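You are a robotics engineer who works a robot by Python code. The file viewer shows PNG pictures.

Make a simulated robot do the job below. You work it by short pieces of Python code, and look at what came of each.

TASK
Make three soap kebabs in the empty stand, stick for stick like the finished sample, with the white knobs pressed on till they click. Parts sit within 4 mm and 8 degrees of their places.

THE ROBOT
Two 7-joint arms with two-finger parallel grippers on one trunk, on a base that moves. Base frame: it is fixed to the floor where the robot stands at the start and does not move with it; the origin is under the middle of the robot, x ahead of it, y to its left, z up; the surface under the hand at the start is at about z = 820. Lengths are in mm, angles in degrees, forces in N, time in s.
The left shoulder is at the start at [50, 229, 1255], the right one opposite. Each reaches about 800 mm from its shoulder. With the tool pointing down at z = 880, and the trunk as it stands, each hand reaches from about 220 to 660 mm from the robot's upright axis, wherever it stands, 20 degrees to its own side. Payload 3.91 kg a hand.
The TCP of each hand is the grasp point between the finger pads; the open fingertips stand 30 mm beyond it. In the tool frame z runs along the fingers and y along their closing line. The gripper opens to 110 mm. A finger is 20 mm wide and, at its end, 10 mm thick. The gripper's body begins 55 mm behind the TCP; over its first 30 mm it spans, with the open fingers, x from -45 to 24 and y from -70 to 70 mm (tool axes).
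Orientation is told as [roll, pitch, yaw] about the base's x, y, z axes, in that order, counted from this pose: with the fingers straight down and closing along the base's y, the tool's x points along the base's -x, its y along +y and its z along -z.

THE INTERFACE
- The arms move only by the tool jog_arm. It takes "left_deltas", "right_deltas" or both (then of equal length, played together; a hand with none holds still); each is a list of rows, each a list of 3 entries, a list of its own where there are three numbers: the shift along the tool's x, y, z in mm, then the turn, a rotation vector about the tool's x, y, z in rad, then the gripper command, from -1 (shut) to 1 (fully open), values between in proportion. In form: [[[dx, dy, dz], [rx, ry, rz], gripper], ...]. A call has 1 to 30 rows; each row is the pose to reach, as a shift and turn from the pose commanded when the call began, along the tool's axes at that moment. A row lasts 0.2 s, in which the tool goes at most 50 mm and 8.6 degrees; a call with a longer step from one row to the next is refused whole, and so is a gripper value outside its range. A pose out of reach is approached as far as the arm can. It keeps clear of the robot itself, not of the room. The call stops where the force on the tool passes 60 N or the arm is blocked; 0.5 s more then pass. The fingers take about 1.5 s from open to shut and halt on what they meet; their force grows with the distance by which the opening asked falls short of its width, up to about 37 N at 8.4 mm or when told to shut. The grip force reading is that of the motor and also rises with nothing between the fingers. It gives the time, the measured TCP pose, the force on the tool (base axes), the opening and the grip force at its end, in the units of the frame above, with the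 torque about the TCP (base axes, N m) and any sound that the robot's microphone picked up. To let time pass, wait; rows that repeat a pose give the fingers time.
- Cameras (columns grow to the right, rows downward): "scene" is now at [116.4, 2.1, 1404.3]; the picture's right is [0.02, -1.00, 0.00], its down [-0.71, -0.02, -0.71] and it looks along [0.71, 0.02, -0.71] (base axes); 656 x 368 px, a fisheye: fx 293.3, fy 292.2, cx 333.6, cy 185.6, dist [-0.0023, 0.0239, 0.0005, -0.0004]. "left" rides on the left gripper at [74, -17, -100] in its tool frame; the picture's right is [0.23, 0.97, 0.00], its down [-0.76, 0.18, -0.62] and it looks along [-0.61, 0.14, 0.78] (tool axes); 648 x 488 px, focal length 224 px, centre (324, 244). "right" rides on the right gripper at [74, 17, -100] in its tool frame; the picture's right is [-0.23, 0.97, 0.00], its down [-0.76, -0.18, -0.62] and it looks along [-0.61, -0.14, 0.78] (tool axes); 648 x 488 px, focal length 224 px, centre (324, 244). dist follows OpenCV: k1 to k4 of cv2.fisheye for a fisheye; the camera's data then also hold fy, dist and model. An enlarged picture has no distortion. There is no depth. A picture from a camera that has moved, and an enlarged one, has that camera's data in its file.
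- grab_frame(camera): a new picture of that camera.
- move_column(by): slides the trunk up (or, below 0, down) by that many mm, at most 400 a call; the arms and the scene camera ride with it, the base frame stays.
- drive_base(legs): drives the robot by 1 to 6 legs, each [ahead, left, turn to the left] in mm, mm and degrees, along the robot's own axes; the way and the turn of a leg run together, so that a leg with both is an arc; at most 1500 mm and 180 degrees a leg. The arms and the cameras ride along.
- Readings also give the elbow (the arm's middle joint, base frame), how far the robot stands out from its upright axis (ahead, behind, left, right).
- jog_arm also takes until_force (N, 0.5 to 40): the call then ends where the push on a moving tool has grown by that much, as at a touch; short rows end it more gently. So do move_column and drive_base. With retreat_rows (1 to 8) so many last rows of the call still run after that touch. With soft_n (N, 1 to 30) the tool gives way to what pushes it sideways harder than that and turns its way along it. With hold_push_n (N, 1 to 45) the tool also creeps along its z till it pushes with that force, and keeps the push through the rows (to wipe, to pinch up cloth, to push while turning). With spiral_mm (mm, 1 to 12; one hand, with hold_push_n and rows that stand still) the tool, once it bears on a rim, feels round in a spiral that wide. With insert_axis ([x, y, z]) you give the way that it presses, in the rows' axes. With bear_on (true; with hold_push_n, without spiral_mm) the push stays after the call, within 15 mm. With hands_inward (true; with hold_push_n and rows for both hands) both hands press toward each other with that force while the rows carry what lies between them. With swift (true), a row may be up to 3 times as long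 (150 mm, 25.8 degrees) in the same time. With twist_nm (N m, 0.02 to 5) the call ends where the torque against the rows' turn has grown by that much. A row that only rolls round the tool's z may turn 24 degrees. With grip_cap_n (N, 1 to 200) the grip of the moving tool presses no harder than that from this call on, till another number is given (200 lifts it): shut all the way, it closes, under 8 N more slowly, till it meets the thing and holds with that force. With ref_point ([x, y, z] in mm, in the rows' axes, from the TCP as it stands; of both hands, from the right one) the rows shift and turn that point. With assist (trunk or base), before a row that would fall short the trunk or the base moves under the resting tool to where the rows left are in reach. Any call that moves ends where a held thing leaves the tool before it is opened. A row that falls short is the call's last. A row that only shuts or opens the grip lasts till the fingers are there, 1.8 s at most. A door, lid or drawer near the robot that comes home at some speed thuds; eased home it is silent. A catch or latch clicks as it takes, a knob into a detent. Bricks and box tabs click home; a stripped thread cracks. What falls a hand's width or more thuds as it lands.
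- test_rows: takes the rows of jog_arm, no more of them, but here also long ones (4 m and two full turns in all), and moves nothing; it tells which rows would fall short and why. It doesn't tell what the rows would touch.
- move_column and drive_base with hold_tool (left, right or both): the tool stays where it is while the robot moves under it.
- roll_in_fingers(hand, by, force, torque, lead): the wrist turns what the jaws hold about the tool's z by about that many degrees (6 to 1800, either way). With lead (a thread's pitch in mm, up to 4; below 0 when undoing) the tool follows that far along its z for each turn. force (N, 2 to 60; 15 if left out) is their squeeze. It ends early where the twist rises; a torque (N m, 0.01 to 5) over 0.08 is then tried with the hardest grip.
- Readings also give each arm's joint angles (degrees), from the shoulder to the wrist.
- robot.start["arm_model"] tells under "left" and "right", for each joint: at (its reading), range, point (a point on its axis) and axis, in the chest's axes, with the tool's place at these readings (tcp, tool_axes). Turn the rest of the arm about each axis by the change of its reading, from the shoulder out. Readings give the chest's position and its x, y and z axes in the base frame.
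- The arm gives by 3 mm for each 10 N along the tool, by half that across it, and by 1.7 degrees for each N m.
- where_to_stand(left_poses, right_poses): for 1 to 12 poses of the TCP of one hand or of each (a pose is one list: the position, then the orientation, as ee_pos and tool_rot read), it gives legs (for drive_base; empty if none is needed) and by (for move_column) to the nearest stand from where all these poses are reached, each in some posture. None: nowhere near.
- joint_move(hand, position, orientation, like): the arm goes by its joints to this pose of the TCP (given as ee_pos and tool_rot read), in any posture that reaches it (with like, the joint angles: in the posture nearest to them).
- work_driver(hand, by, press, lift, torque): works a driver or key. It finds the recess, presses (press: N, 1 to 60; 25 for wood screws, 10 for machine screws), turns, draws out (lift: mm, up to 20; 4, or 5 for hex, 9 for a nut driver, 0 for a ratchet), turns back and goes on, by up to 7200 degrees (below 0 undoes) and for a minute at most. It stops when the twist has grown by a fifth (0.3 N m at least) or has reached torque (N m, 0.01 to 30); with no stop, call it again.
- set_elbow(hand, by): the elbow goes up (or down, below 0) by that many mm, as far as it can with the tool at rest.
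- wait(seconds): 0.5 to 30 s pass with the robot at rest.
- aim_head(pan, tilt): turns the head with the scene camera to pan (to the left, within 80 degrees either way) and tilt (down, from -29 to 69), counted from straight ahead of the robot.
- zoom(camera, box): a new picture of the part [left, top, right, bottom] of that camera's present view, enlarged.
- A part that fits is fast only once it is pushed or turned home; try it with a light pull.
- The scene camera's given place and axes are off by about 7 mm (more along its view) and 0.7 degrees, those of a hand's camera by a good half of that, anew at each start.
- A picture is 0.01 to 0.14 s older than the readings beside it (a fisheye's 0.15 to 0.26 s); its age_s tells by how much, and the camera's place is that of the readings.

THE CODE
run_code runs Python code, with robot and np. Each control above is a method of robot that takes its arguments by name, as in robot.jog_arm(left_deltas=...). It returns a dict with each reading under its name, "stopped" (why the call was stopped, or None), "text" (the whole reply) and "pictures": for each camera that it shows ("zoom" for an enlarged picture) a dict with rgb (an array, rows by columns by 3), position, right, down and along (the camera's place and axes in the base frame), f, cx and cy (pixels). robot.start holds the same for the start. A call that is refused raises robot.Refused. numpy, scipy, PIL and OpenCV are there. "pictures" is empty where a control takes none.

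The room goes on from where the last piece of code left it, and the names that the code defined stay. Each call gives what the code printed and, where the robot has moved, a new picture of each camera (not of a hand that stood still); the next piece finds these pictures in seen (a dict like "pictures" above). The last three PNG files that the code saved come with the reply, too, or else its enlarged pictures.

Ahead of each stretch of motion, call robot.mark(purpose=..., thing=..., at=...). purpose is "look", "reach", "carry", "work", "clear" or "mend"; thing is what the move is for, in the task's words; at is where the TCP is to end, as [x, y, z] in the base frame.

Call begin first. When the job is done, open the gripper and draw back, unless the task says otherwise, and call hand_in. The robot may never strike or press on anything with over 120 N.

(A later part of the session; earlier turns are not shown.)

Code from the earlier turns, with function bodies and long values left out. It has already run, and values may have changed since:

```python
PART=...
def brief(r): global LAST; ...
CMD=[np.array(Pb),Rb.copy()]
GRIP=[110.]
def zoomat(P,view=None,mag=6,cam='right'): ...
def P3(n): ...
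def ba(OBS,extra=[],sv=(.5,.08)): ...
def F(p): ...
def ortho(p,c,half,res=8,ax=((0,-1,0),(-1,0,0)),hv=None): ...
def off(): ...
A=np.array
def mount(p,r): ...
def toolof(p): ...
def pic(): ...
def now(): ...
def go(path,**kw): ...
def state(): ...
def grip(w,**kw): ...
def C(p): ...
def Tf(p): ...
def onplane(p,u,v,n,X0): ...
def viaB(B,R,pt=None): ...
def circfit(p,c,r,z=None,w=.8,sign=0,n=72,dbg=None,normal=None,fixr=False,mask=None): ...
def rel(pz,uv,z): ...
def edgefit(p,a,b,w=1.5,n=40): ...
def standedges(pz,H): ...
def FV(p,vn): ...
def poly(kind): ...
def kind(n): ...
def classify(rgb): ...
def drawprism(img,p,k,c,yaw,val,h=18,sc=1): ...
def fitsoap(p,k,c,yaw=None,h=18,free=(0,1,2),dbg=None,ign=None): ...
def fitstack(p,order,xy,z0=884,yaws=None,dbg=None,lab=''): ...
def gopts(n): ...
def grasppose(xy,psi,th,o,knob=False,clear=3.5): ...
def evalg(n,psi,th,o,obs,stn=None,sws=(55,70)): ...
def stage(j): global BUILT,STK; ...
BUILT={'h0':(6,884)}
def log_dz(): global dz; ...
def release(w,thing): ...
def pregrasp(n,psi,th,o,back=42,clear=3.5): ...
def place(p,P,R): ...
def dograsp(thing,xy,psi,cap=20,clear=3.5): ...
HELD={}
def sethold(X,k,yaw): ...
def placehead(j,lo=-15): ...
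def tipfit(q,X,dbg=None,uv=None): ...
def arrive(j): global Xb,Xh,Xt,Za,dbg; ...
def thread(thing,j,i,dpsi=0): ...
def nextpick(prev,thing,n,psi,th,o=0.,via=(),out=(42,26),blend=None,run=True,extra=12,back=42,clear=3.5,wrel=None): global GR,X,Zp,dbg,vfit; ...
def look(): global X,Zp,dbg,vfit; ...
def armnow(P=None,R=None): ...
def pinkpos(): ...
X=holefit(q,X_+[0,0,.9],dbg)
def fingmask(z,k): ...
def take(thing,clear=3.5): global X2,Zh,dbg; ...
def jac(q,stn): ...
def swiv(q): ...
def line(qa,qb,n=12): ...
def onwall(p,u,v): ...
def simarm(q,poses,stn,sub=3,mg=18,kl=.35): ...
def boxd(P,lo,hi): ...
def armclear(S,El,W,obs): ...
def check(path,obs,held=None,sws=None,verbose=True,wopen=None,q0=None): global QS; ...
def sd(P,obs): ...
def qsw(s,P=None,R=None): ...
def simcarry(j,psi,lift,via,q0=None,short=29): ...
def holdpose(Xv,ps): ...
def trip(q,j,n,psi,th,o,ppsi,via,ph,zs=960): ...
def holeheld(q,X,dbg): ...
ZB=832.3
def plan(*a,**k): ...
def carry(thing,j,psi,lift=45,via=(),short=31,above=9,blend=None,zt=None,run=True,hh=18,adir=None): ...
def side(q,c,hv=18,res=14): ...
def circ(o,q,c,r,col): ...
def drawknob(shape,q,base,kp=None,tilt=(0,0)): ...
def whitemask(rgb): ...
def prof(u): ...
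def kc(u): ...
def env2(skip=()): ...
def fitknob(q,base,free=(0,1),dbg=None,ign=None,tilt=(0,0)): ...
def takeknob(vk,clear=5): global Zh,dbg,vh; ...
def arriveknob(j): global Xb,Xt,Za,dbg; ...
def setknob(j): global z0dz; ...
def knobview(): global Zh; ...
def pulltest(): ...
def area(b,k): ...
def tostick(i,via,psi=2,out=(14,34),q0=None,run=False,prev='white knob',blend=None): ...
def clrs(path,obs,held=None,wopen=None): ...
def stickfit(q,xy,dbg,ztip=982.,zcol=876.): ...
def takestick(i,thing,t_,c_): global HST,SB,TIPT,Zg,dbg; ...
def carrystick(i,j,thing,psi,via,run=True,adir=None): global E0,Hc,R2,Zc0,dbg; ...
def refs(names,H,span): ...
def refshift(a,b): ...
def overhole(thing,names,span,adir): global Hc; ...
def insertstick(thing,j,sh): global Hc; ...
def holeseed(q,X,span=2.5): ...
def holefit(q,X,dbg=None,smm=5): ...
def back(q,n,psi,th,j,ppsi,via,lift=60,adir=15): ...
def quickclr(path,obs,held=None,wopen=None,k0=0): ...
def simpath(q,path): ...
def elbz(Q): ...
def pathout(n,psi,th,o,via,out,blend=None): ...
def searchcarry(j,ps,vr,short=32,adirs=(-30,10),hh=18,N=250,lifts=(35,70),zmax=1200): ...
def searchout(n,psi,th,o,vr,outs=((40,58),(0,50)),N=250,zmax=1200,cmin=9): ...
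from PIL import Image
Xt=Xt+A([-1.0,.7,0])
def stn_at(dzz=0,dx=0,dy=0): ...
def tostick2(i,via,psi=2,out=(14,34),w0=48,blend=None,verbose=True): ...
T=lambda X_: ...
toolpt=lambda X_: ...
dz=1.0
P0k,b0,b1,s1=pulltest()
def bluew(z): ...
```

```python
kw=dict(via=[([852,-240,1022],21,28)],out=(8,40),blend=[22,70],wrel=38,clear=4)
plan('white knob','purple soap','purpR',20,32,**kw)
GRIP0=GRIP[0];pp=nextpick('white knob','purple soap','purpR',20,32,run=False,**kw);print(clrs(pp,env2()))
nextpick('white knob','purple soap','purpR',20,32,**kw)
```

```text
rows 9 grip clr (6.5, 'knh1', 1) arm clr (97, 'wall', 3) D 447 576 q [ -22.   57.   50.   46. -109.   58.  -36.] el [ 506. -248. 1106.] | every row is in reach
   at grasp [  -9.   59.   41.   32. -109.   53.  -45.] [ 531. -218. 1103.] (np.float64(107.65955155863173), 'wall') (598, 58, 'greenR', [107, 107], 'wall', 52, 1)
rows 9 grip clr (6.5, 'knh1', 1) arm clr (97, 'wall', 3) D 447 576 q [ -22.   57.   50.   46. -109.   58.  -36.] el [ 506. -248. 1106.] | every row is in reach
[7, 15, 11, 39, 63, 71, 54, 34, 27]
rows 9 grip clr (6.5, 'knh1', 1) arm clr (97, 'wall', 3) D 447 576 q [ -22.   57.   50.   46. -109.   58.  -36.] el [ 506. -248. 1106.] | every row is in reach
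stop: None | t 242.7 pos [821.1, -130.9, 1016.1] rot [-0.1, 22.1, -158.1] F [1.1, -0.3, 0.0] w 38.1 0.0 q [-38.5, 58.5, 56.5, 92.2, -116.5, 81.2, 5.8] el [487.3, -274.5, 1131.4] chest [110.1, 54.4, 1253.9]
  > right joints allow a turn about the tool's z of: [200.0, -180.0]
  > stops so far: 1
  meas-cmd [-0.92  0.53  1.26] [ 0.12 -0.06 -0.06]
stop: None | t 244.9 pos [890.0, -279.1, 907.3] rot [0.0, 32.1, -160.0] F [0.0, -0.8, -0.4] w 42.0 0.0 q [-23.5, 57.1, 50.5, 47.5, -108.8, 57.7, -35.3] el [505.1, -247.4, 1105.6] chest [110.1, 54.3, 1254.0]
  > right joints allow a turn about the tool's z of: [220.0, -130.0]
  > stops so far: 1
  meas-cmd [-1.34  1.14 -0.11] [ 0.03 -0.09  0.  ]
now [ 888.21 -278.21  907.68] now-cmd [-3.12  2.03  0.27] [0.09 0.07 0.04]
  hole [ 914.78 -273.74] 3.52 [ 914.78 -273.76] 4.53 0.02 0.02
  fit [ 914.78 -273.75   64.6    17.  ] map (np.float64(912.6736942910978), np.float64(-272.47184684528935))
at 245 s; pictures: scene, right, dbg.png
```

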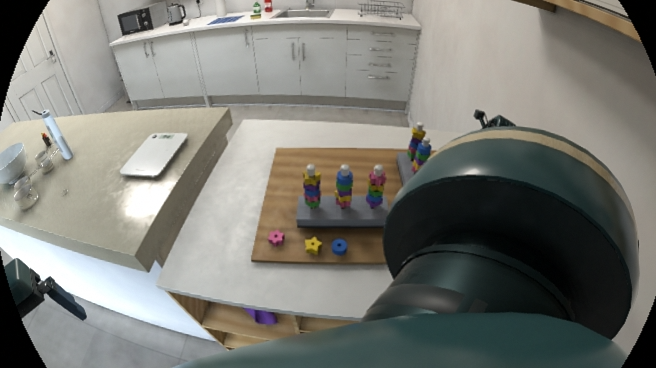

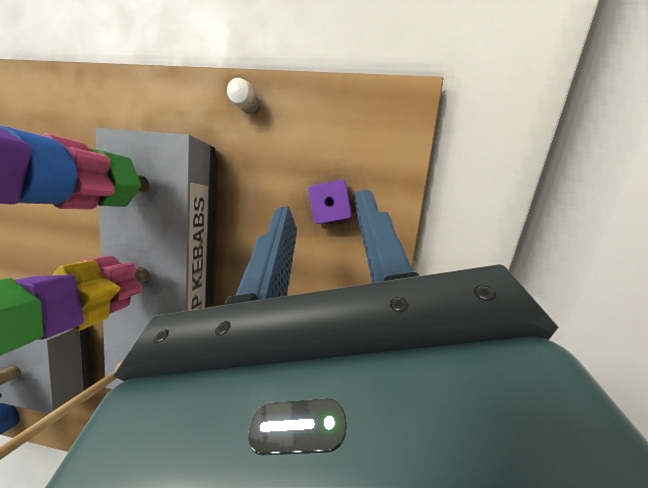

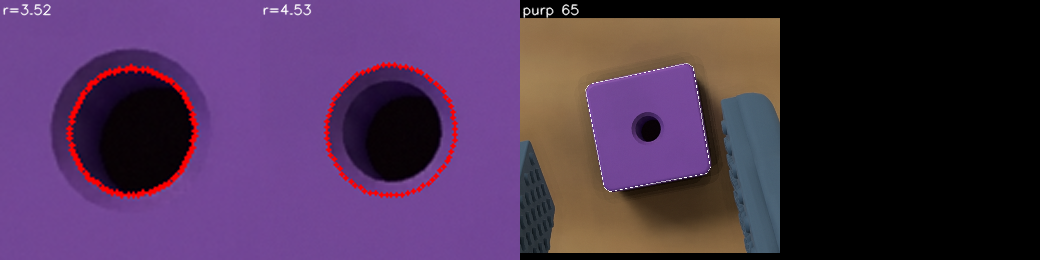

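```python
p,P,R=state();zk=zoomat(A([*PART['knobF'],ZB+12]),C(p));d_=[];vF=fitknob(C(zk),[*PART['knobF'],ZB-dz],dbg=d_);print('knobF cmd-frame',vF,'minus offset',vF[:2]+A([-2.2,1.6]))
X=X+A([-1.,.7,0]);take('purple soap',clear=4)
ps=placehead(2,-15);print(ps)
searchcarry(2,ps,[((740,820),(-260,-190),(960,1025),(20,30))],short=32,adirs=(25,65),N=150,lifts=(30,70))
```

```text
now [ 888.21 -278.21  907.68] now-cmd [-3.12  2.03  0.27] [0.09 0.07 0.04]
knobF cmd-frame [ 988.75 -189.44  832.41    0.      0.  ] minus offset [ 986.55 -187.84]
rows 5 grip clr (58.9, 'greenR', 4) arm clr (104, 'wall', 0) D 578 598 q [  -9.   59.   40.   32. -108.   53.  -44.] el [ 532. -219. 1104.] | every row is in reach
stop: None | t 247.3 pos [903.2, -275.6, 869.0] rot [-0.2, 32.0, -160.6] F [-0.1, -0.8, -0.7] w 30.2 18.0 q [-9.0, 59.0, 39.9, 31.6, -107.6, 52.9, -44.4] el [533.8, -216.9, 1105.0] chest [110.1, 54.4, 1254.0]
  > right joints allow a turn about the tool's z of: [220.0, -130.0]
  > stops so far: 1
  meas-cmd [-0.09  1.16  1.85] [0.16 0.06 0.06]
now [ 902.71 -275.61  867.6 ] now-cmd [-0.57  1.14  0.45] [0.07 0.17 0.11]
  hole [ 912.69 -273.37] 3.55 [ 912.68 -273.37] 4.54 0.02 0.01
  yaw 64.2383253726658 held at [-1.28 -0.06 20.9 ] width 30.2
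29.7108933773342
142
(10, 10, 'knh2', 1107, [-48.0, 37.0, 74.0, 114.0, -113.0, 80.0, -7.0], 31, 64, [([805.0, -205.0, 978.0], 23)])
(11, 11, 'knh2', 1107, [-48.0, 36.0, 73.0, 118.0, -114.0, 81.0, -4.0], 30, 29, [([776.0, -258.0, 968.0], 28)])
(11, 12, 'knh2', 1107, [-48.0, 36.0, 74.0, 115.0, -113.0, 81.0, -6.0], 32, 49, [([752.0, -222.0, 974.0], 28)])
(11, 10, 'knh2', 1107, [-48.0, 35.0, 73.0, 118.0, -114.0, 81.0, -4.0], 31, 25, [([758.0, -234.0, 972.0], 26)])
(11, 11, 'knh2', 1108, [-48.0, 36.0, 74.0, 116.0, -113.0, 81.0, -5.0], 33, 42, [([757.0, -217.0, 971.0], 26)])
(11, 11, 'knh2', 1108, [-48.0, 36.0, 73.0, 117.0, -114.0, 81.0, -5.0], 37, 34, [([758.0, -225.0, 971.0], 21)])
(11, 10, 'knh2', 1108, [-48.0, 36.0, 73.0, 117.0, -113.0, 81.0, -5.0], 31, 41, [([787.0, -218.0, 971.0], 29)])
(11, 11, 'knh2', 1108, [-48.0, 37.0, 74.0, 115.0, -113.0, 81.0, -6.0], 30, 53, [([801.0, -221.0, 991.0], 20)])
at 247 s; pictures: scene, right, dbg.png
```

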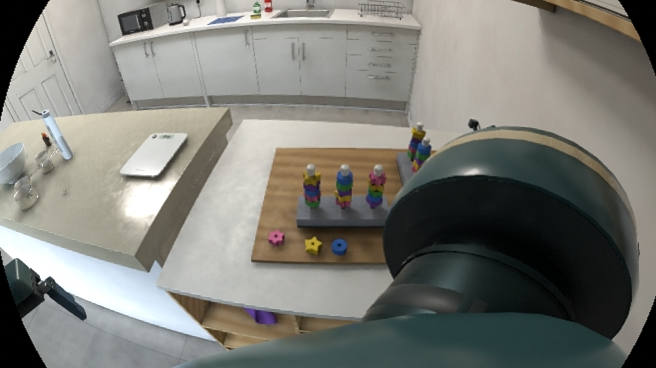

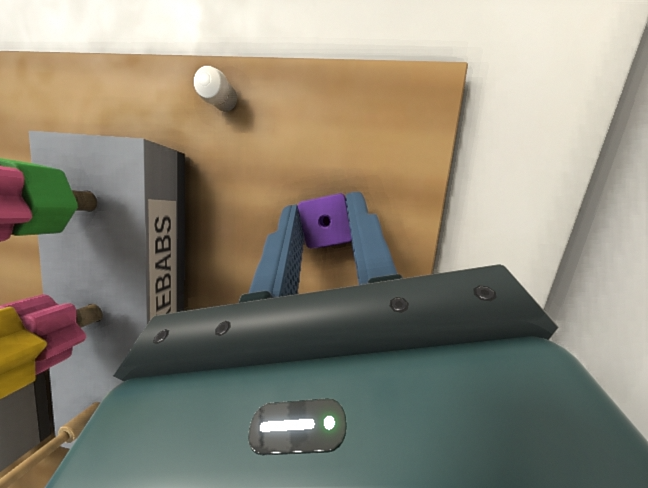

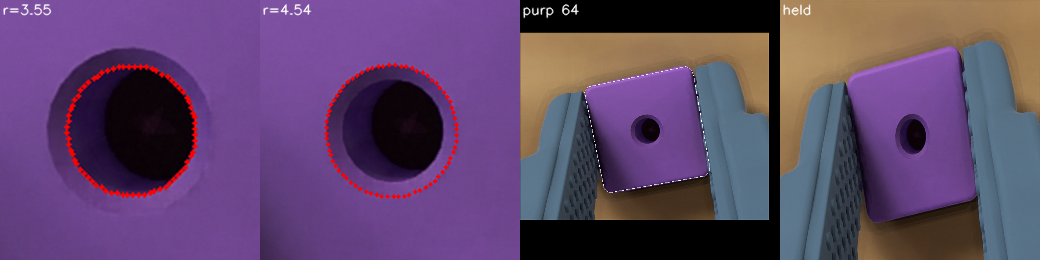

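```python
PART['knobF']=(985.5,-187.2)
kw=dict(lift=35,via=[([765,-218,988],27)],short=32,adir=48)
pp=carry('purple soap',2,ps,run=False,**kw);print(clrs(pp,env2(),HELD['pts'],30))
carry('purple soap',2,ps,**kw);arrive(2)
```

```text
rows 11 grip clr (11.3, 'knh2', 10) arm clr (68, 'wall', 7) D 359 595 q [ -48.   36.   74.  116. -113.   81.   -6.] el [ 372. -305. 1090.] | every row is in reach
[65, 79, 70, 61, 67, 57, 57, 31, 19, 12, 12]
rows 11 grip clr (11.3, 'knh2', 10) arm clr (68, 'wall', 7) D 359 595 q [ -48.   36.   74.  116. -113.   81.   -6.] el [ 372. -305. 1090.] | every row is in reach
stop: None | t 249.8 pos [722.2, -160.1, 1037.4] rot [0.0, 31.9, -150.3] F [0.4, 0.4, 0.5] w 30.6 18.3 q [-48.8, 36.5, 74.1, 115.7, -112.7, 80.8, -5.4] el [370.6, -305.5, 1090.9] chest [109.9, 55.8, 1253.1]
  > right joints allow a turn about the tool's z of: [200.0, -170.0]
  > stops so far: 1
  meas-cmd [-1.68 -0.27  1.  ] [-0.05  0.09 -0.01]
now [ 722.43 -158.77 1038.48] now-cmd [-1.46  1.06  2.08] [-0.08  0.17  0.08]
  hole [ 732.68 -154.9  1019.13] 4.51 0.01
  bottom-top [0.   0.13] 0.03
  slip [ 0.15 -0.08  1.13]
  tip [ 754.41 -131.54] 1.59 [ 754.43 -131.53] 2.97 0.02 0.03
  tip-hole0 [ 0.47 -0.5 ]
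at 250 s; pictures: scene, right, dbg.png
```

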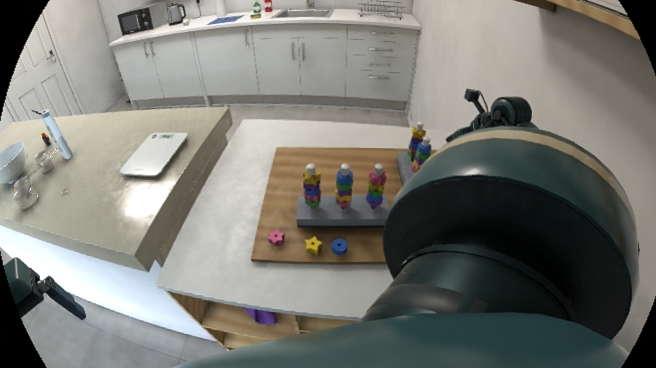

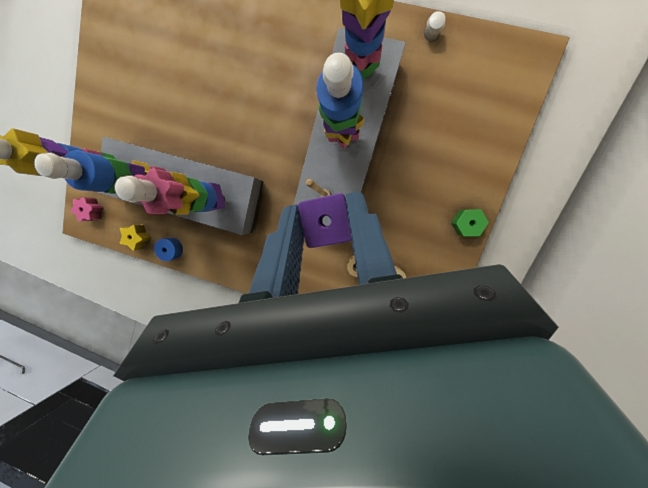

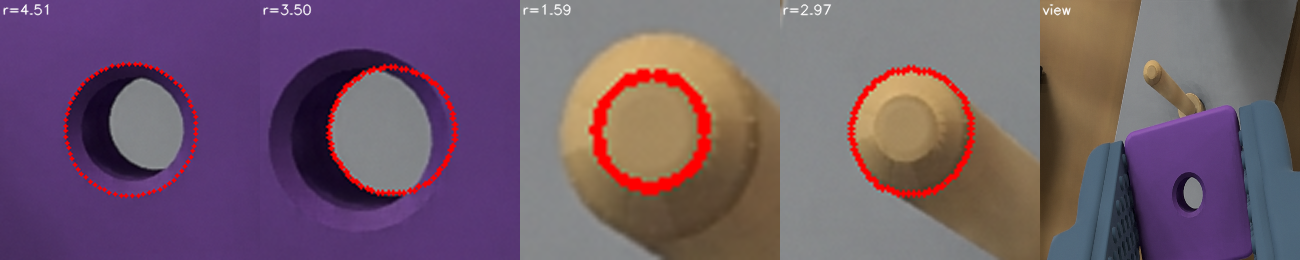

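```python
ok=thread('purple soap',2,0);print(ok)
for psi_ in (60,70,80):
    for th in (18,22,26): print('blueN',psi_,th,evalg('blueN',psi_,th,0,env2(('blueN',))))
searchout('blueN',70,22,0,[((560,650),(-110,-20),(900,960),(40,65),(22,32))],outs=((38,70),(0,20)),N=200,cmin=8)
```

```text
rows 26 grip clr (22.5, 'stand', 25) arm clr (73, 'wall', 0) D 361 403 q [ -42.   34.   54.  105. -123.   64.   -8.] el [ 375. -284. 1063.] | every row is in reach
stop: None | t 257.5 pos [745.8, -136.2, 922.5] rot [0.1, 32.1, -150.1] F [-0.3, 0.3, 1.9] w 30.6 17.9 q [-42.8, 34.6, 54.3, 105.5, -122.7, 64.2, -8.0] el [376.9, -286.2, 1065.2] chest [109.7, 55.9, 1253.1]
  > right joints allow a turn about the tool's z of: [220.0, -170.0]
  > stops so far: 1
  meas-cmd [0.19 0.39 1.23] [-0.02 -0.13  0.14]
  soap top 905.2 seat 905.0
True
blueN 60 18 (326, 22, 'starL.2', [103, 103], 'skn2', 21, 4)
blueN 60 22 (321, 22, 'starL.2', [106, 106], 'sk2', 20, 4)
blueN 60 26 (318, 22, 'starL.2', [109, 109], 'sk2', 19, 4)
blueN 70 18 (333, 25, 'sstand', [93, 93], 'skn2', 22, 4)
blueN 70 22 (330, 26, 'sstand', [95, 95], 'skn2', 22, 4)
blueN 70 26 (328, 26, 'sstand', [96, 96], 'sk2', 21, 4)
blueN 80 18 (341, 21, 'sk1', [82, 82], 'skn2', 24, 4)
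blueN 80 22 (339, 23, 'sk1', [82, 82], 'skn2', 24, 4)
blueN 80 26 (339, 25, 'sstand', [83, 83], 'sk2', 24, 4)
194
(10, 15, 'kh2', 1072, [-32.0, 41.0, 21.0, 128.0, -132.0, 77.0, -6.0], [47.0, 15.0], [([625.0, -57.0, 917.0], 49, 24)])
(10, 15, 'kh2', 1070, [-32.0, 41.0, 21.0, 128.0, -132.0, 78.0, -7.0], [45.0, 6.0], [([620.0, -66.0, 918.0], 46, 25)])
(10, 13, 'kh2', 1071, [-32.0, 41.0, 21.0, 128.0, -132.0, 78.0, -6.0], [39.0, 14.0], [([604.0, -42.0, 928.0], 48, 25)])
(10, 13, 'kh2', 1071, [-32.0, 42.0, 21.0, 128.0, -131.0, 77.0, -6.0], [46.0, 18.0], [([642.0, -44.0, 926.0], 54, 31)])
(10, 13, 'kh2', 1076, [-34.0, 44.0, 20.0, 128.0, -131.0, 75.0, -4.0], [45.0, 13.0], [([644.0, -56.0, 943.0], 49, 23)])
(10, 13, 'kh2', 1069, [-31.0, 40.0, 21.0, 128.0, -132.0, 79.0, -7.0], [46.0, 6.0], [([599.0, -26.0, 907.0], 53, 27)])
(10, 12, 'kh2', 1071, [-31.0, 39.0, 22.0, 128.0, -132.0, 80.0, -8.0], [40.0, 8.0], [([604.0, -40.0, 942.0], 57, 32)])
(10, 11, 'kh2', 1072, [-34.0, 44.0, 20.0, 128.0, -131.0, 75.0, -4.0], [47.0, 8.0], [([645.0, -39.0, 949.0], 53, 28)])
at 258 s; pictures: scene, right
```

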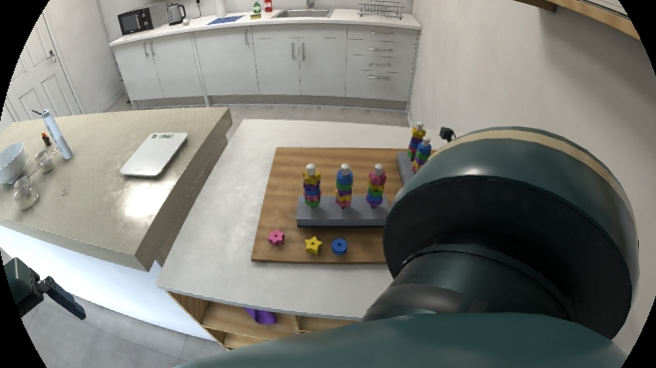

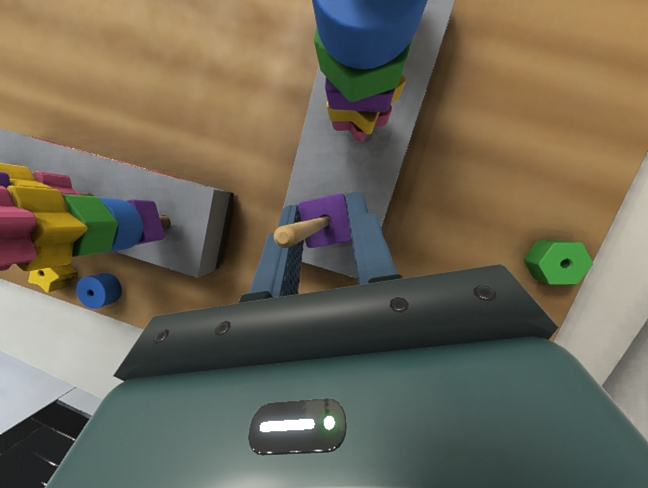

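```python
kw=dict(via=[([600,-45,925],50,27)],out=(50,10),blend=[25,70],clear=4)
for psi_ in (62,70):
    plan('purple soap','blue soap','blueN',psi_,22,**kw);pp=nextpick('purple soap','blue soap','blueN',psi_,22,run=False,**kw);print(clrs(pp,env2()));print(QS.round())
```

```text
rows 11 grip clr (7.3, 'kh2', 0) arm clr (78, 'wall', 2) D 281 397 q [ -30.   35.   21.  130. -138.   82.   -1.] el [ 403. -243. 1028.] | every row is in reach
   at grasp [ -28.   33.   15.  124. -142.   76.   -3.] [ 396. -234. 1019.] (103.6203904052303, 'sk2') (323, 23, 'starL.2', [104, 104], 'sk2', 20, 4)
rows 11 grip clr (7.3, 'kh2', 0) arm clr (78, 'wall', 2) D 281 397 q [ -30.   35.   21.  130. -138.   82.   -1.] el [ 403. -243. 1028.] | every row is in reach
[-2, 6, 18, 32, 49, 43, 38, 38, 35, 30, 29]
[[ -44.   33.   55.  107. -122.   64.   -9.]
 [ -47.   30.   58.  110. -121.   65.  -10.]
 [ -50.   26.   58.  116. -120.   66.  -11.]
 [ -50.   25.   56.  121. -122.   68.  -12.]
 [ -50.   23.   53.  126. -124.   70.  -12.]
 [ -49.   24.   48.  130. -126.   72.  -12.]
 [ -46.   26.   42.  132. -130.   74.   -9.]
 [ -41.   30.   35.  133. -134.   77.   -5.]
 [ -36.   33.   27.  132. -136.   80.   -2.]
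 [ -31.   35.   23.  131. -138.   81.   -1.]
 [ -30.   35.   21.  130. -138.   82.   -1.]]
rows 11 grip clr (7.3, 'kh2', 0) arm clr (78, 'wall', 2) D 285 397 q [ -31.   39.   22.  129. -132.   80.   -8.] el [ 414. -250. 1040.] | every row is in reach
   at grasp [ -29.   37.   16.  122. -137.   74.  -10.] [ 408. -241. 1029.] (94.68109812510156, 'skn2') (330, 26, 'sstand', [95, 95], 'skn2', 22, 4)
rows 11 grip clr (7.3, 'kh2', 0) arm clr (78, 'wall', 2) D 285 397 q [ -31.   39.   22.  129. -132.   80.   -8.] el [ 414. -250. 1040.] | every row is in reach
[-2, 5, 18, 32, 49, 43, 37, 37, 34, 30, 29]
[[ -44.   33.   55.  106. -122.   64.   -9.]
 [ -47.   30.   58.  110. -121.   65.  -10.]
 [ -50.   27.   58.  116. -120.   66.  -11.]
 [ -50.   25.   56.  121. -122.   68.  -12.]
 [ -50.   23.   53.  126. -124.   70.  -12.]
 [ -49.   24.   48.  130. -126.   72.  -12.]
 [ -47.   26.   43.  132. -129.   74.  -11.]
 [ -42.   31.   35.  132. -131.   76.   -9.]
 [ -37.   35.   28.  130. -132.   78.   -8.]
 [ -33.   38.   23.  129. -132.   79.   -8.]
 [ -31.   39.   22.  129. -132.   80.   -8.]]
at 258 s; pictures: scene
```

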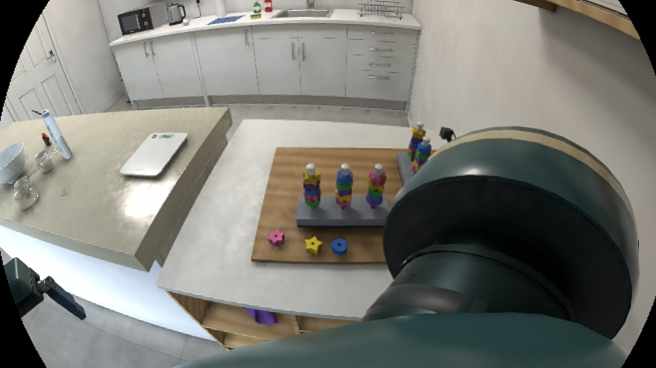

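```python
kw=dict(via=[([612,-52,922],50,26)],out=(50,10),blend=[25,70],clear=4)
nextpick('purple soap','blue soap','blueN',68,22,**kw)
```

```text
rows 10 grip clr (7.3, 'kh2', 0) arm clr (78, 'wall', 2) D 290 396 q [ -31.   39.   21.  129. -133.   79.   -5.] el [ 415. -252. 1042.] | every row is in reach
stop: None | t 258.9 pos [745.0, -135.8, 920.9] rot [0.1, 32.1, -150.1] F [1.1, 0.2, -0.6] w 42.5 0.0 q [-42.7, 34.7, 54.3, 105.4, -122.7, 64.2, -8.0] el [379.5, -287.1, 1063.3] chest [110.0, 55.8, 1253.1]
  > right joints allow a turn about the tool's z of: [220.0, -170.0]
  > stops so far: 1
  meas-cmd [-0.61  0.79 -0.37] [-0.02 -0.13  0.14]
stop: None | t 261.4 pos [588.9, 72.7, 909.1] rot [0.2, 22.2, -112.0] F [-0.7, -0.3, 0.6] w 48.6 0.0 q [-31.0, 38.5, 20.9, 129.3, -134.0, 79.4, -5.2] el [413.9, -250.9, 1038.2] chest [110.3, 54.0, 1253.2]
  > right joints allow a turn about the tool's z of: [140.0, -200.0]
  > stops so far: 1
  meas-cmd [-1.53  0.72  0.01] [ 0.12 -0.25 -0.08]
now [588.51  72.48 910.61] now-cmd [-1.92  0.5   1.52] [-0.02 -0.15 -0.  ]
  hole [597.78  86.42] 3.51 [597.78  86.42] 4.51 0.02 0.02
  fit None map (np.float64(596.3782033210302), np.float64(86.70704795296074))
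at 261 s; pictures: scene, right, dbg.png
```

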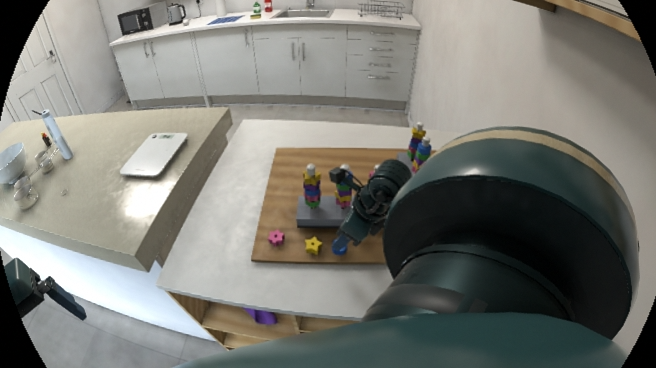

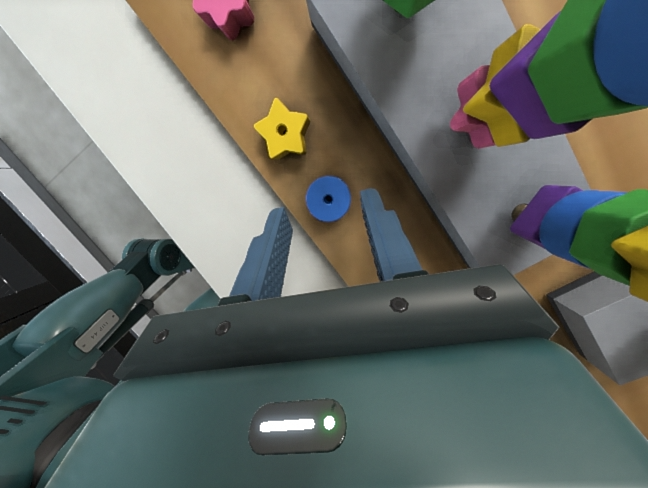

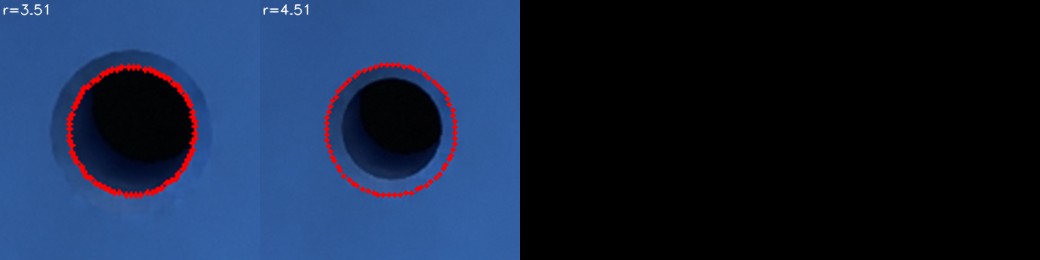

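```python
dz=.8;X=X+A([-.7,.2,0]);take('blue soap',clear=4)
ps=25
searchcarry(2,ps,[((610,670),(-80,-10),(930,1020),(30,55))],short=32,adirs=(-5,25),N=200,lifts=(30,70))
```

```text
rows 5 grip clr (24.9, 'sstand', 4) arm clr (96, 'sk2', 4) D 302 328 q [ -29.   37.   15.  123. -138.   74.   -8.] el [ 410. -242. 1028.] | every row is in reach
stop: None | t 263.8 pos [593.6, 79.6, 867.7] rot [0.1, 22.3, -112.0] F [-0.6, -0.4, -0.2] w 35.0 17.1 q [-29.2, 36.7, 15.3, 123.0, -137.8, 73.7, -7.4] el [408.8, -241.4, 1031.4] chest [110.3, 54.1, 1253.1]
  > right joints allow a turn about the tool's z of: [120.0, -210.0]
  > stops so far: 1
  meas-cmd [-0.53  0.28  0.64] [ 0.24 -0.2  -0.04]
now [594.08  78.38 870.48] now-cmd [-0.05 -0.94  3.41] [ 0.07 -0.14 -0.02]
  hole [597.52  87.02] 3.48 [597.51  87.02] 4.46 0.02 0.01
  yaw 68 held at [ 1.39  0.25 19.  ] width 35.0
190
(11, 11, 'sk2', 1073, [-39.0, 40.0, 69.0, 116.0, -120.0, 97.0, 3.0], 32, 17, [([651.0, -14.0, 961.0], 51)])
(11, 11, 'knh2', 1074, [-39.0, 40.0, 69.0, 117.0, -120.0, 97.0, 4.0], 32, 4, [([628.0, -14.0, 969.0], 50)])
(11, 11, 'knh2', 1074, [-39.0, 40.0, 69.0, 117.0, -120.0, 97.0, 4.0], 30, 6, [([655.0, -49.0, 985.0], 43)])
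(11, 11, 'knh2', 1080, [-41.0, 41.0, 69.0, 117.0, -119.0, 96.0, 6.0], 40, 0, [([646.0, -46.0, 943.0], 49)])
(11, 11, 'knh2', 1081, [-41.0, 41.0, 68.0, 118.0, -119.0, 95.0, 6.0], 33, 0, [([644.0, -66.0, 953.0], 41)])
(12, 11, 'knh2', 1071, [-38.0, 40.0, 68.0, 118.0, -121.0, 98.0, 5.0], 68, -1, [([647.0, -29.0, 982.0], 43)])
(12, 12, 'knh2', 1071, [-38.0, 40.0, 70.0, 116.0, -120.0, 98.0, 2.0], 33, 20, [([653.0, -15.0, 983.0], 38)])
(12, 12, 'knh2', 1071, [-38.0, 41.0, 68.0, 118.0, -121.0, 98.0, 5.0], 41, -5, [([663.0, -47.0, 974.0], 35)])
at 264 s; pictures: scene, right, dbg.png
```

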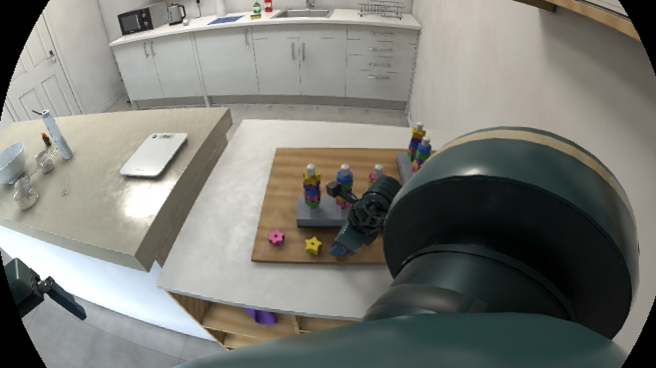

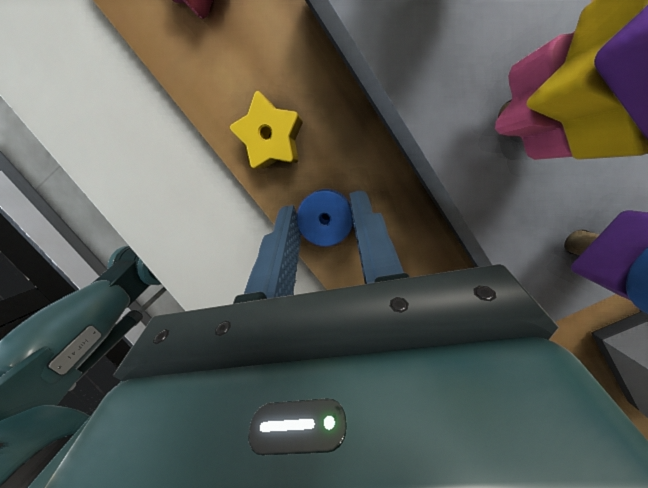

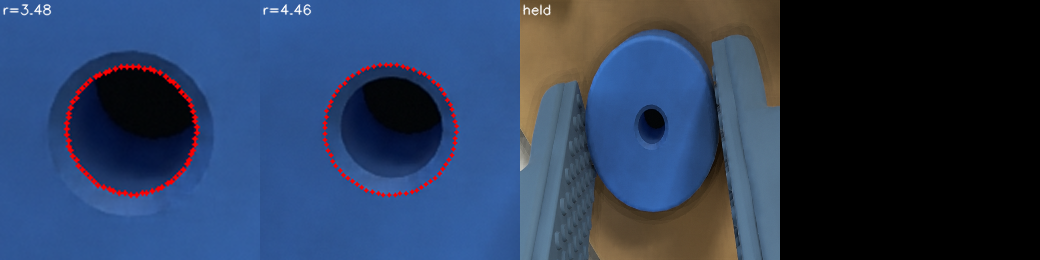

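```python
kw=dict(lift=35,via=[([628,-45,965],46)],short=32,adir=10)
pp=carry('blue soap',2,ps,run=False,**kw);print(clrs(pp,env2(),HELD['pts'],36));print(QS.round())
cl=clrs(pp,env2(('knh2',)),HELD['pts'],36);assert min(cl)>18,cl
carry('blue soap',2,ps,**kw);arrive(2)
```

```text
rows 12 grip clr (11.7, 'knh2', 11) arm clr (88, 'wall', 8) D 278 353 q [ -41.   41.   69.  117. -119.   96.    5.] el [ 408. -290. 1080.] | every row is in reach
[19, 21, 34, 28, 35, 39, 42, 51, 35, 22, 13, 12]
[[ -29.   37.   16.  124. -137.   75.   -7.]
 [ -29.   38.   18.  126. -136.   77.   -6.]
 [ -32.   38.   24.  129. -133.   80.   -4.]
 [ -37.   37.   32.  132. -131.   82.   -3.]
 [ -41.   35.   41.  133. -127.   84.   -2.]
 [ -43.   33.   49.  134. -124.   87.   -2.]
 [ -43.   33.   56.  132. -121.   90.   -1.]
 [ -43.   34.   62.  128. -120.   92.    1.]
 [ -42.   37.   65.  124. -119.   94.    2.]
 [ -41.   39.   68.  120. -119.   95.    4.]
 [ -41.   40.   69.  118. -119.   96.    4.]
 [ -41.   41.   69.  117. -119.   96.    5.]]
rows 12 grip clr (11.7, 'knh2', 11) arm clr (88, 'wall', 8) D 278 353 q [ -41.   41.   69.  117. -119.   96.    5.] el [ 408. -290. 1080.] | every row is in reach
stop: None | t 266.5 pos [713.1, -141.6, 1036.1] rot [0.1, 21.9, -155.0] F [0.6, -0.1, -0.5] w 35.0 16.7 q [-41.3, 40.5, 69.7, 117.0, -118.9, 95.7, 4.2] el [407.4, -288.7, 1080.8] chest [109.4, 54.1, 1254.0]
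  > right joints allow a turn about the tool's z of: [180.0, -180.0]
  > stops so far: 1
  meas-cmd [-1.6  -1.68  1.  ] [-0.13  0.05 -0.04]
now [ 712.46 -141.88 1037.21] now-cmd [-2.24 -1.97  2.11] [-0.12  0.23  0.11]
  hole [ 722.1  -136.54 1016.43] 4.51 0.01
  bottom-top [-0.15 -0.  ] 0.02
  slip [-0.33  0.06 -1.57]
  tip [ 755.56 -129.38] 1.58 [ 755.59 -129.39] 2.98 0.02 0.02
  tip-hole0 [1.62 1.66]
at 267 s; pictures: scene, right, dbg.png
```

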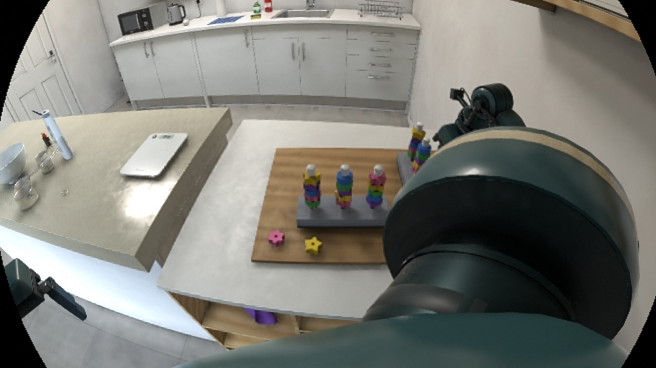

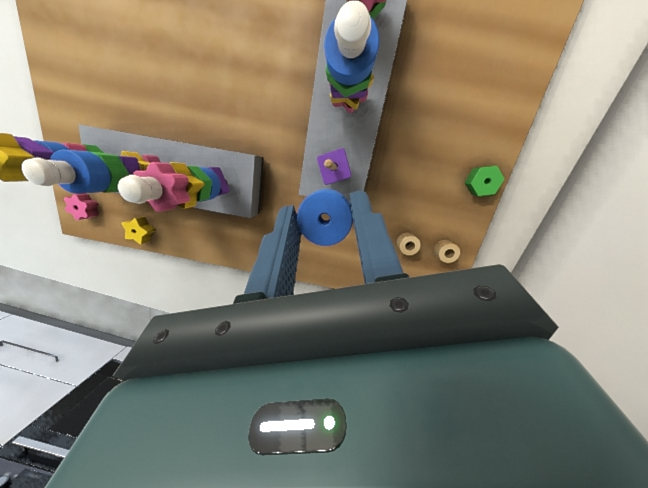

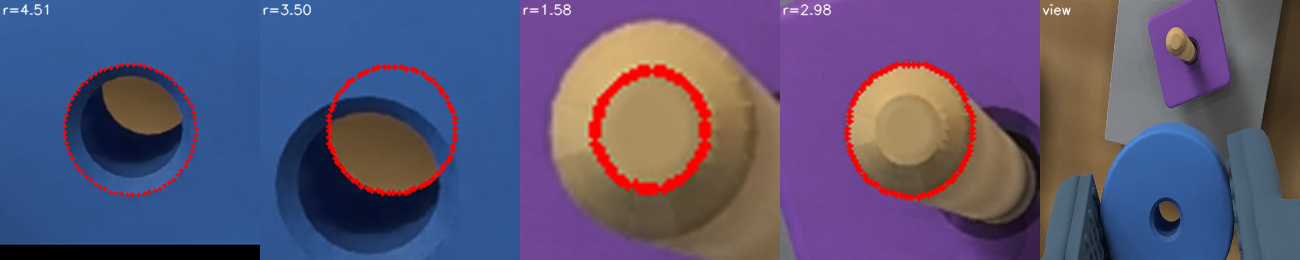

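```python
Xt=Xt+A([-.7,-.7,0]);dz=1.3
ok=thread('blue soap',2,1);print(ok)
for psi_ in (-9,51):
    for th in (8,12,18,24,30): print('greenR',psi_,th,evalg('greenR',psi_,th,0,env2(('greenR',))))
```

```text
rows 24 grip clr (34.2, 'kh1', 23) arm clr (88, 'wall', 0) D 358 405 q [ -37.   40.   54.  105. -126.   80.    1.] el [ 410. -278. 1067.] | every row is in reach
stop: None | t 272.9 pos [748.4, -133.6, 942.1] rot [0.2, 22.0, -154.9] F [0.6, -0.3, -0.5] w 35.0 17.2 q [-37.8, 40.1, 54.1, 105.0, -126.1, 80.0, 1.0] el [410.5, -278.6, 1065.3] chest [109.2, 54.1, 1254.0]
  > right joints allow a turn about the tool's z of: [200.0, -180.0]
  > stops so far: 1
  meas-cmd [ 0.78 -0.14  1.73] [-0.17 -0.08  0.03]
  soap top 923.4 seat 923.0
True
greenR -9 8 (546, 75, 'hold2', [99, 96], 'wall', 26, 1)
greenR -9 12 (535, 70, 'hold2', [101, 90], 'wall', 24, 1)
greenR -9 18 (519, 62, 'hold2', [103, 83], 'wall', 22, 1)
greenR -9 24 (505, 54, 'hold2', [106, 79], 'wall', 20, 1)
greenR -9 30 (493, 45, 'hold2', [106, 77], 'wall', 19, 1)
greenR 51 8 (569, 53, 'hold2', [72, 72], 'wall', 29, 1)
greenR 51 12 (568, 52, 'hold2', [61, 61], 'wall', 27, 1)
greenR 51 18 (569, 50, 'hold2', [43, 43], 'wall', 26, 1)
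greenR 51 24 (572, 49, 'hold2', [27, 27], 'wall', 25, 1)
greenR 51 30 (576, 47, 'hold2', [11, 11], 'wall', 24, 1)
at 273 s; pictures: scene, right
```

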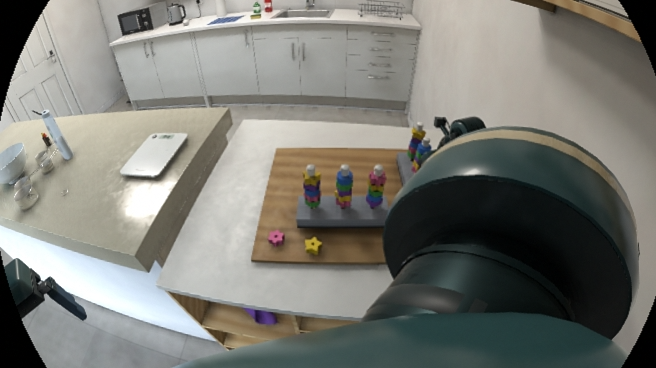

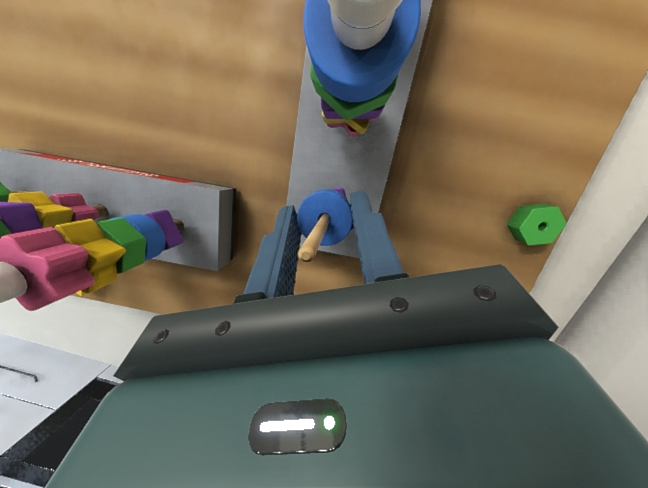

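```python
kw=dict(via=[([715,-235,935],8,22)],out=(50,8),blend=[25,70],clear=4)
plan('blue soap','green soap','greenR',-8.6,22,**kw);pp=nextpick('blue soap','green soap','greenR',-8.6,22,run=False,**kw);print(clrs(pp,env2()));print(QS.round())
o_=env2();cl=clrs(pp,o_);assert min(cl[2:])>10
nextpick('blue soap','green soap','greenR',-8.6,22,**kw)
```

```text
rows 9 grip clr (7.5, 'kh2', 0) arm clr (86, 'wall', 2) D 376 487 q [ -39.   38.   67.   82. -133.   74.    7.] el [ 396. -282. 1066.] | every row is in reach
   at grasp [ -35.   38.   62.   75. -134.   68.    5.] [ 405. -271. 1057.] (np.float64(104.41370477447083), 'wall') (509, 57, 'hold2', [104, 80], 'wall', 21, 1)
rows 9 grip clr (7.5, 'kh2', 0) arm clr (86, 'wall', 2) D 376 487 q [ -39.   38.   67.   82. -133.   74.    7.] el [ 396. -282. 1066.] | every row is in reach
[2, 8, 18, 26, 45, 50, 36, 30, 28]
[[ -39.   39.   55.  106. -126.   80.    1.]
 [ -42.   35.   58.  110. -125.   81.   -0.]
 [ -44.   32.   62.  112. -126.   81.    0.]
 [ -44.   31.   64.  108. -127.   80.    2.]
 [ -44.   31.   66.  103. -128.   79.    3.]
 [ -42.   33.   67.   96. -130.   78.    5.]
 [ -40.   35.   67.   89. -131.   76.    6.]
 [ -39.   37.   67.   84. -132.   75.    7.]
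 [ -39.   38.   67.   82. -133.   74.    7.]]
rows 9 grip clr (7.5, 'kh2', 0) arm clr (86, 'wall', 2) D 376 487 q [ -39.   38.   67.   82. -133.   74.    7.] el [ 396. -282. 1066.] | every row is in reach
stop: None | t 273.8 pos [747.9, -132.3, 941.1] rot [0.2, 22.0, -154.9] F [0.3, 0.5, 0.9] w 48.0 0.0 q [-37.8, 40.1, 54.0, 104.9, -126.2, 79.8, 0.9] el [409.1, -276.0, 1069.8] chest [109.2, 54.1, 1254.0]
  > right joints allow a turn about the tool's z of: [200.0, -180.0]
  > stops so far: 1
  meas-cmd [0.28 1.16 0.73] [-0.17 -0.08  0.03]
stop: None | t 276.0 pos [766.4, -318.8, 910.9] rot [0.1, 21.8, 171.4] F [-0.1, 0.3, -0.2] w 45.9 0.1 q [-39.1, 37.7, 67.2, 82.1, -132.3, 74.6, 6.9] el [397.0, -284.6, 1067.7] chest [109.2, 54.1, 1253.9]
  > right joints allow a turn about the tool's z of: [190.0, -190.0]
  > stops so far: 1
  meas-cmd [ 0.69 -0.15  1.81] [-0.06  0.21 -0.04]
now [ 765.   -318.06  911.56] now-cmd [-0.71  0.6   2.47] [-0.04  0.21 -0.02]
  hole [ 781.22 -320.83] 3.51 [ 781.21 -320.86] 4.52 0.02 0.01
  fit [ 781.21 -320.85   50.71   17.  ] map (np.float64(781.4144507142707), np.float64(-321.02859266846247))
at 276 s; pictures: scene, right, dbg.png
```

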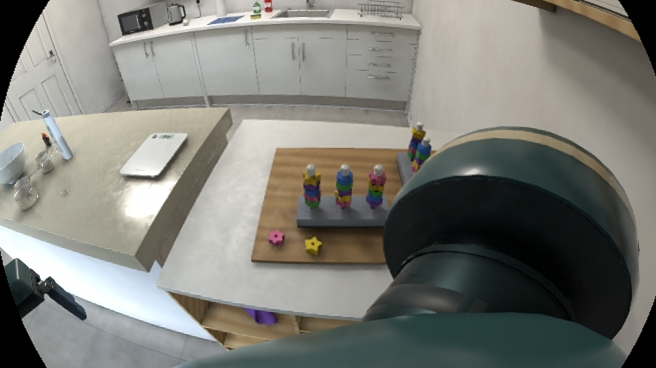

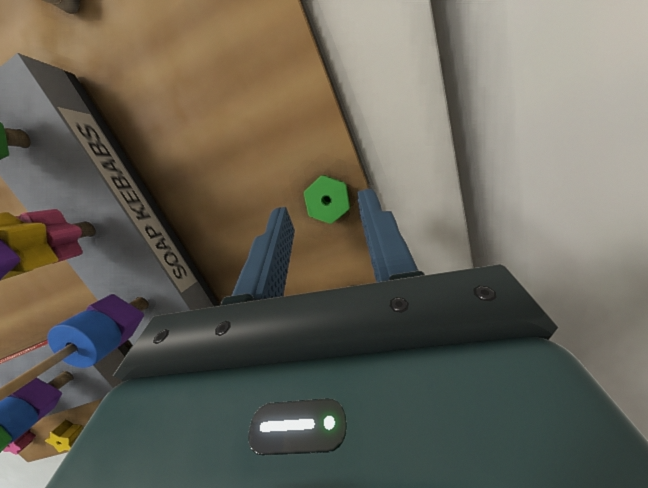

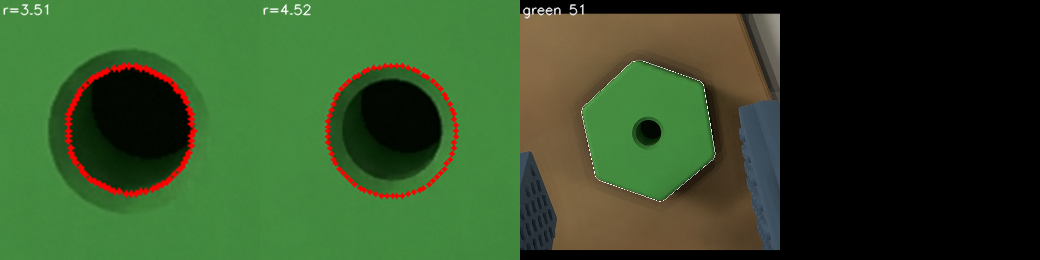

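```python
take('green soap',clear=4);assert abs(LAST['right_grip_width']-34)<1.5
ps=placehead(2,-15);print(ps)
kw=dict(lift=40,via=[([742,-222,992],14)],short=32,adir=45)
pp=carry('green soap',2,ps,run=False,**kw);print(clrs(pp,env2(),HELD['pts'],34));print(QS.round());assert elbz(QS)[:,2].max()<1200
carry('green soap',2,ps,**kw);arrive(2)
```

```text
rows 5 grip clr (55.4, 'hold2', 4) arm clr (96, 'wall', 0) D 489 509 q [ -35.   38.   62.   75. -134.   68.    5.] el [ 405. -271. 1056.] | every row is in reach
stop: None | t 278.0 pos [775.1, -320.0, 866.3] rot [0.2, 22.0, 171.1] F [-0.3, -0.9, 0.6] w 34.3 13.4 q [-34.7, 37.6, 62.5, 75.1, -134.6, 68.6, 5.0] el [406.2, -269.9, 1055.3] chest [111.1, 55.0, 1252.3]
  > right joints allow a turn about the tool's z of: [190.0, -190.0]
  > stops so far: 1
  meas-cmd [ 1.65 -0.43  0.25] [-0.18  0.03  0.33]
now [ 773.02 -319.77  867.85] now-cmd [-0.43 -0.19  1.8 ] [-0.08  0.22  0.32]
  hole [ 781.29 -321.06] 3.49 [ 781.26 -321.05] 4.48 0.02 0.01
  yaw 50.70882942998526 held at [ 1.5   0.2  17.54] width 34.3
23.98804557001474
rows 10 grip clr (12.1, 'knh2', 9) arm clr (80, 'wall', 6) D 367 504 q [ -44.   42.   71.  114. -118.   93.    3.] el [ 407. -296. 1090.] | every row is in reach
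[63, 67, 70, 83, 74, 64, 36, 21, 13, 12]
[[ -35.   38.   63.   76. -134.   70.    5.]
 [ -37.   38.   65.   79. -134.   72.    6.]
 [ -39.   38.   67.   84. -132.   76.    6.]
 [ -41.   37.   69.   92. -129.   80.    4.]
 [ -43.   37.   71.   98. -126.   84.    3.]
 [ -44.   38.   73.  104. -122.   88.    0.]
 [ -45.   39.   73.  109. -120.   91.    2.]
 [ -44.   40.   72.  112. -119.   92.    2.]
 [ -44.   41.   71.  113. -118.   93.    3.]
 [ -44.   42.   71.  114. -118.   93.    3.]]
rows 10 grip clr (12.1, 'knh2', 9) arm clr (80, 'wall', 6) D 367 504 q [ -44.   42.   71.  114. -118.   93.    3.] el [ 407. -296. 1090.] | every row is in reach
stop: None | t 280.4 pos [722.9, -154.7, 1034.0] rot [0.0, 21.9, -155.9] F [-0.6, -0.5, 0.6] w 34.1 17.9 q [-43.7, 41.7, 70.9, 113.8, -117.7, 93.5, 3.2] el [408.1, -298.4, 1089.4] chest [111.1, 54.7, 1254.1]
  > right joints allow a turn about the tool's z of: [180.0, -180.0]
  > stops so far: 1
  meas-cmd [-1.06  2.02  0.3 ] [-0.04  0.09  0.11]
now [ 722.14 -155.29 1035.63] now-cmd [-1.82  1.44  1.93] [-0.14  0.26  0.09]
  hole [ 731.1  -153.62 1017.09] 4.51 0.02
  bottom-top [-0.07  0.1 ] 0.02
  slip [-0.21  0.05 -0.91]
  tip [ 755.12 -132.62] 1.57 [ 755.16 -132.61] 2.98 0.02 0.02
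  tip-hole0 [ 1.18 -1.58]
at 280 s; pictures: scene, right, dbg.png
```

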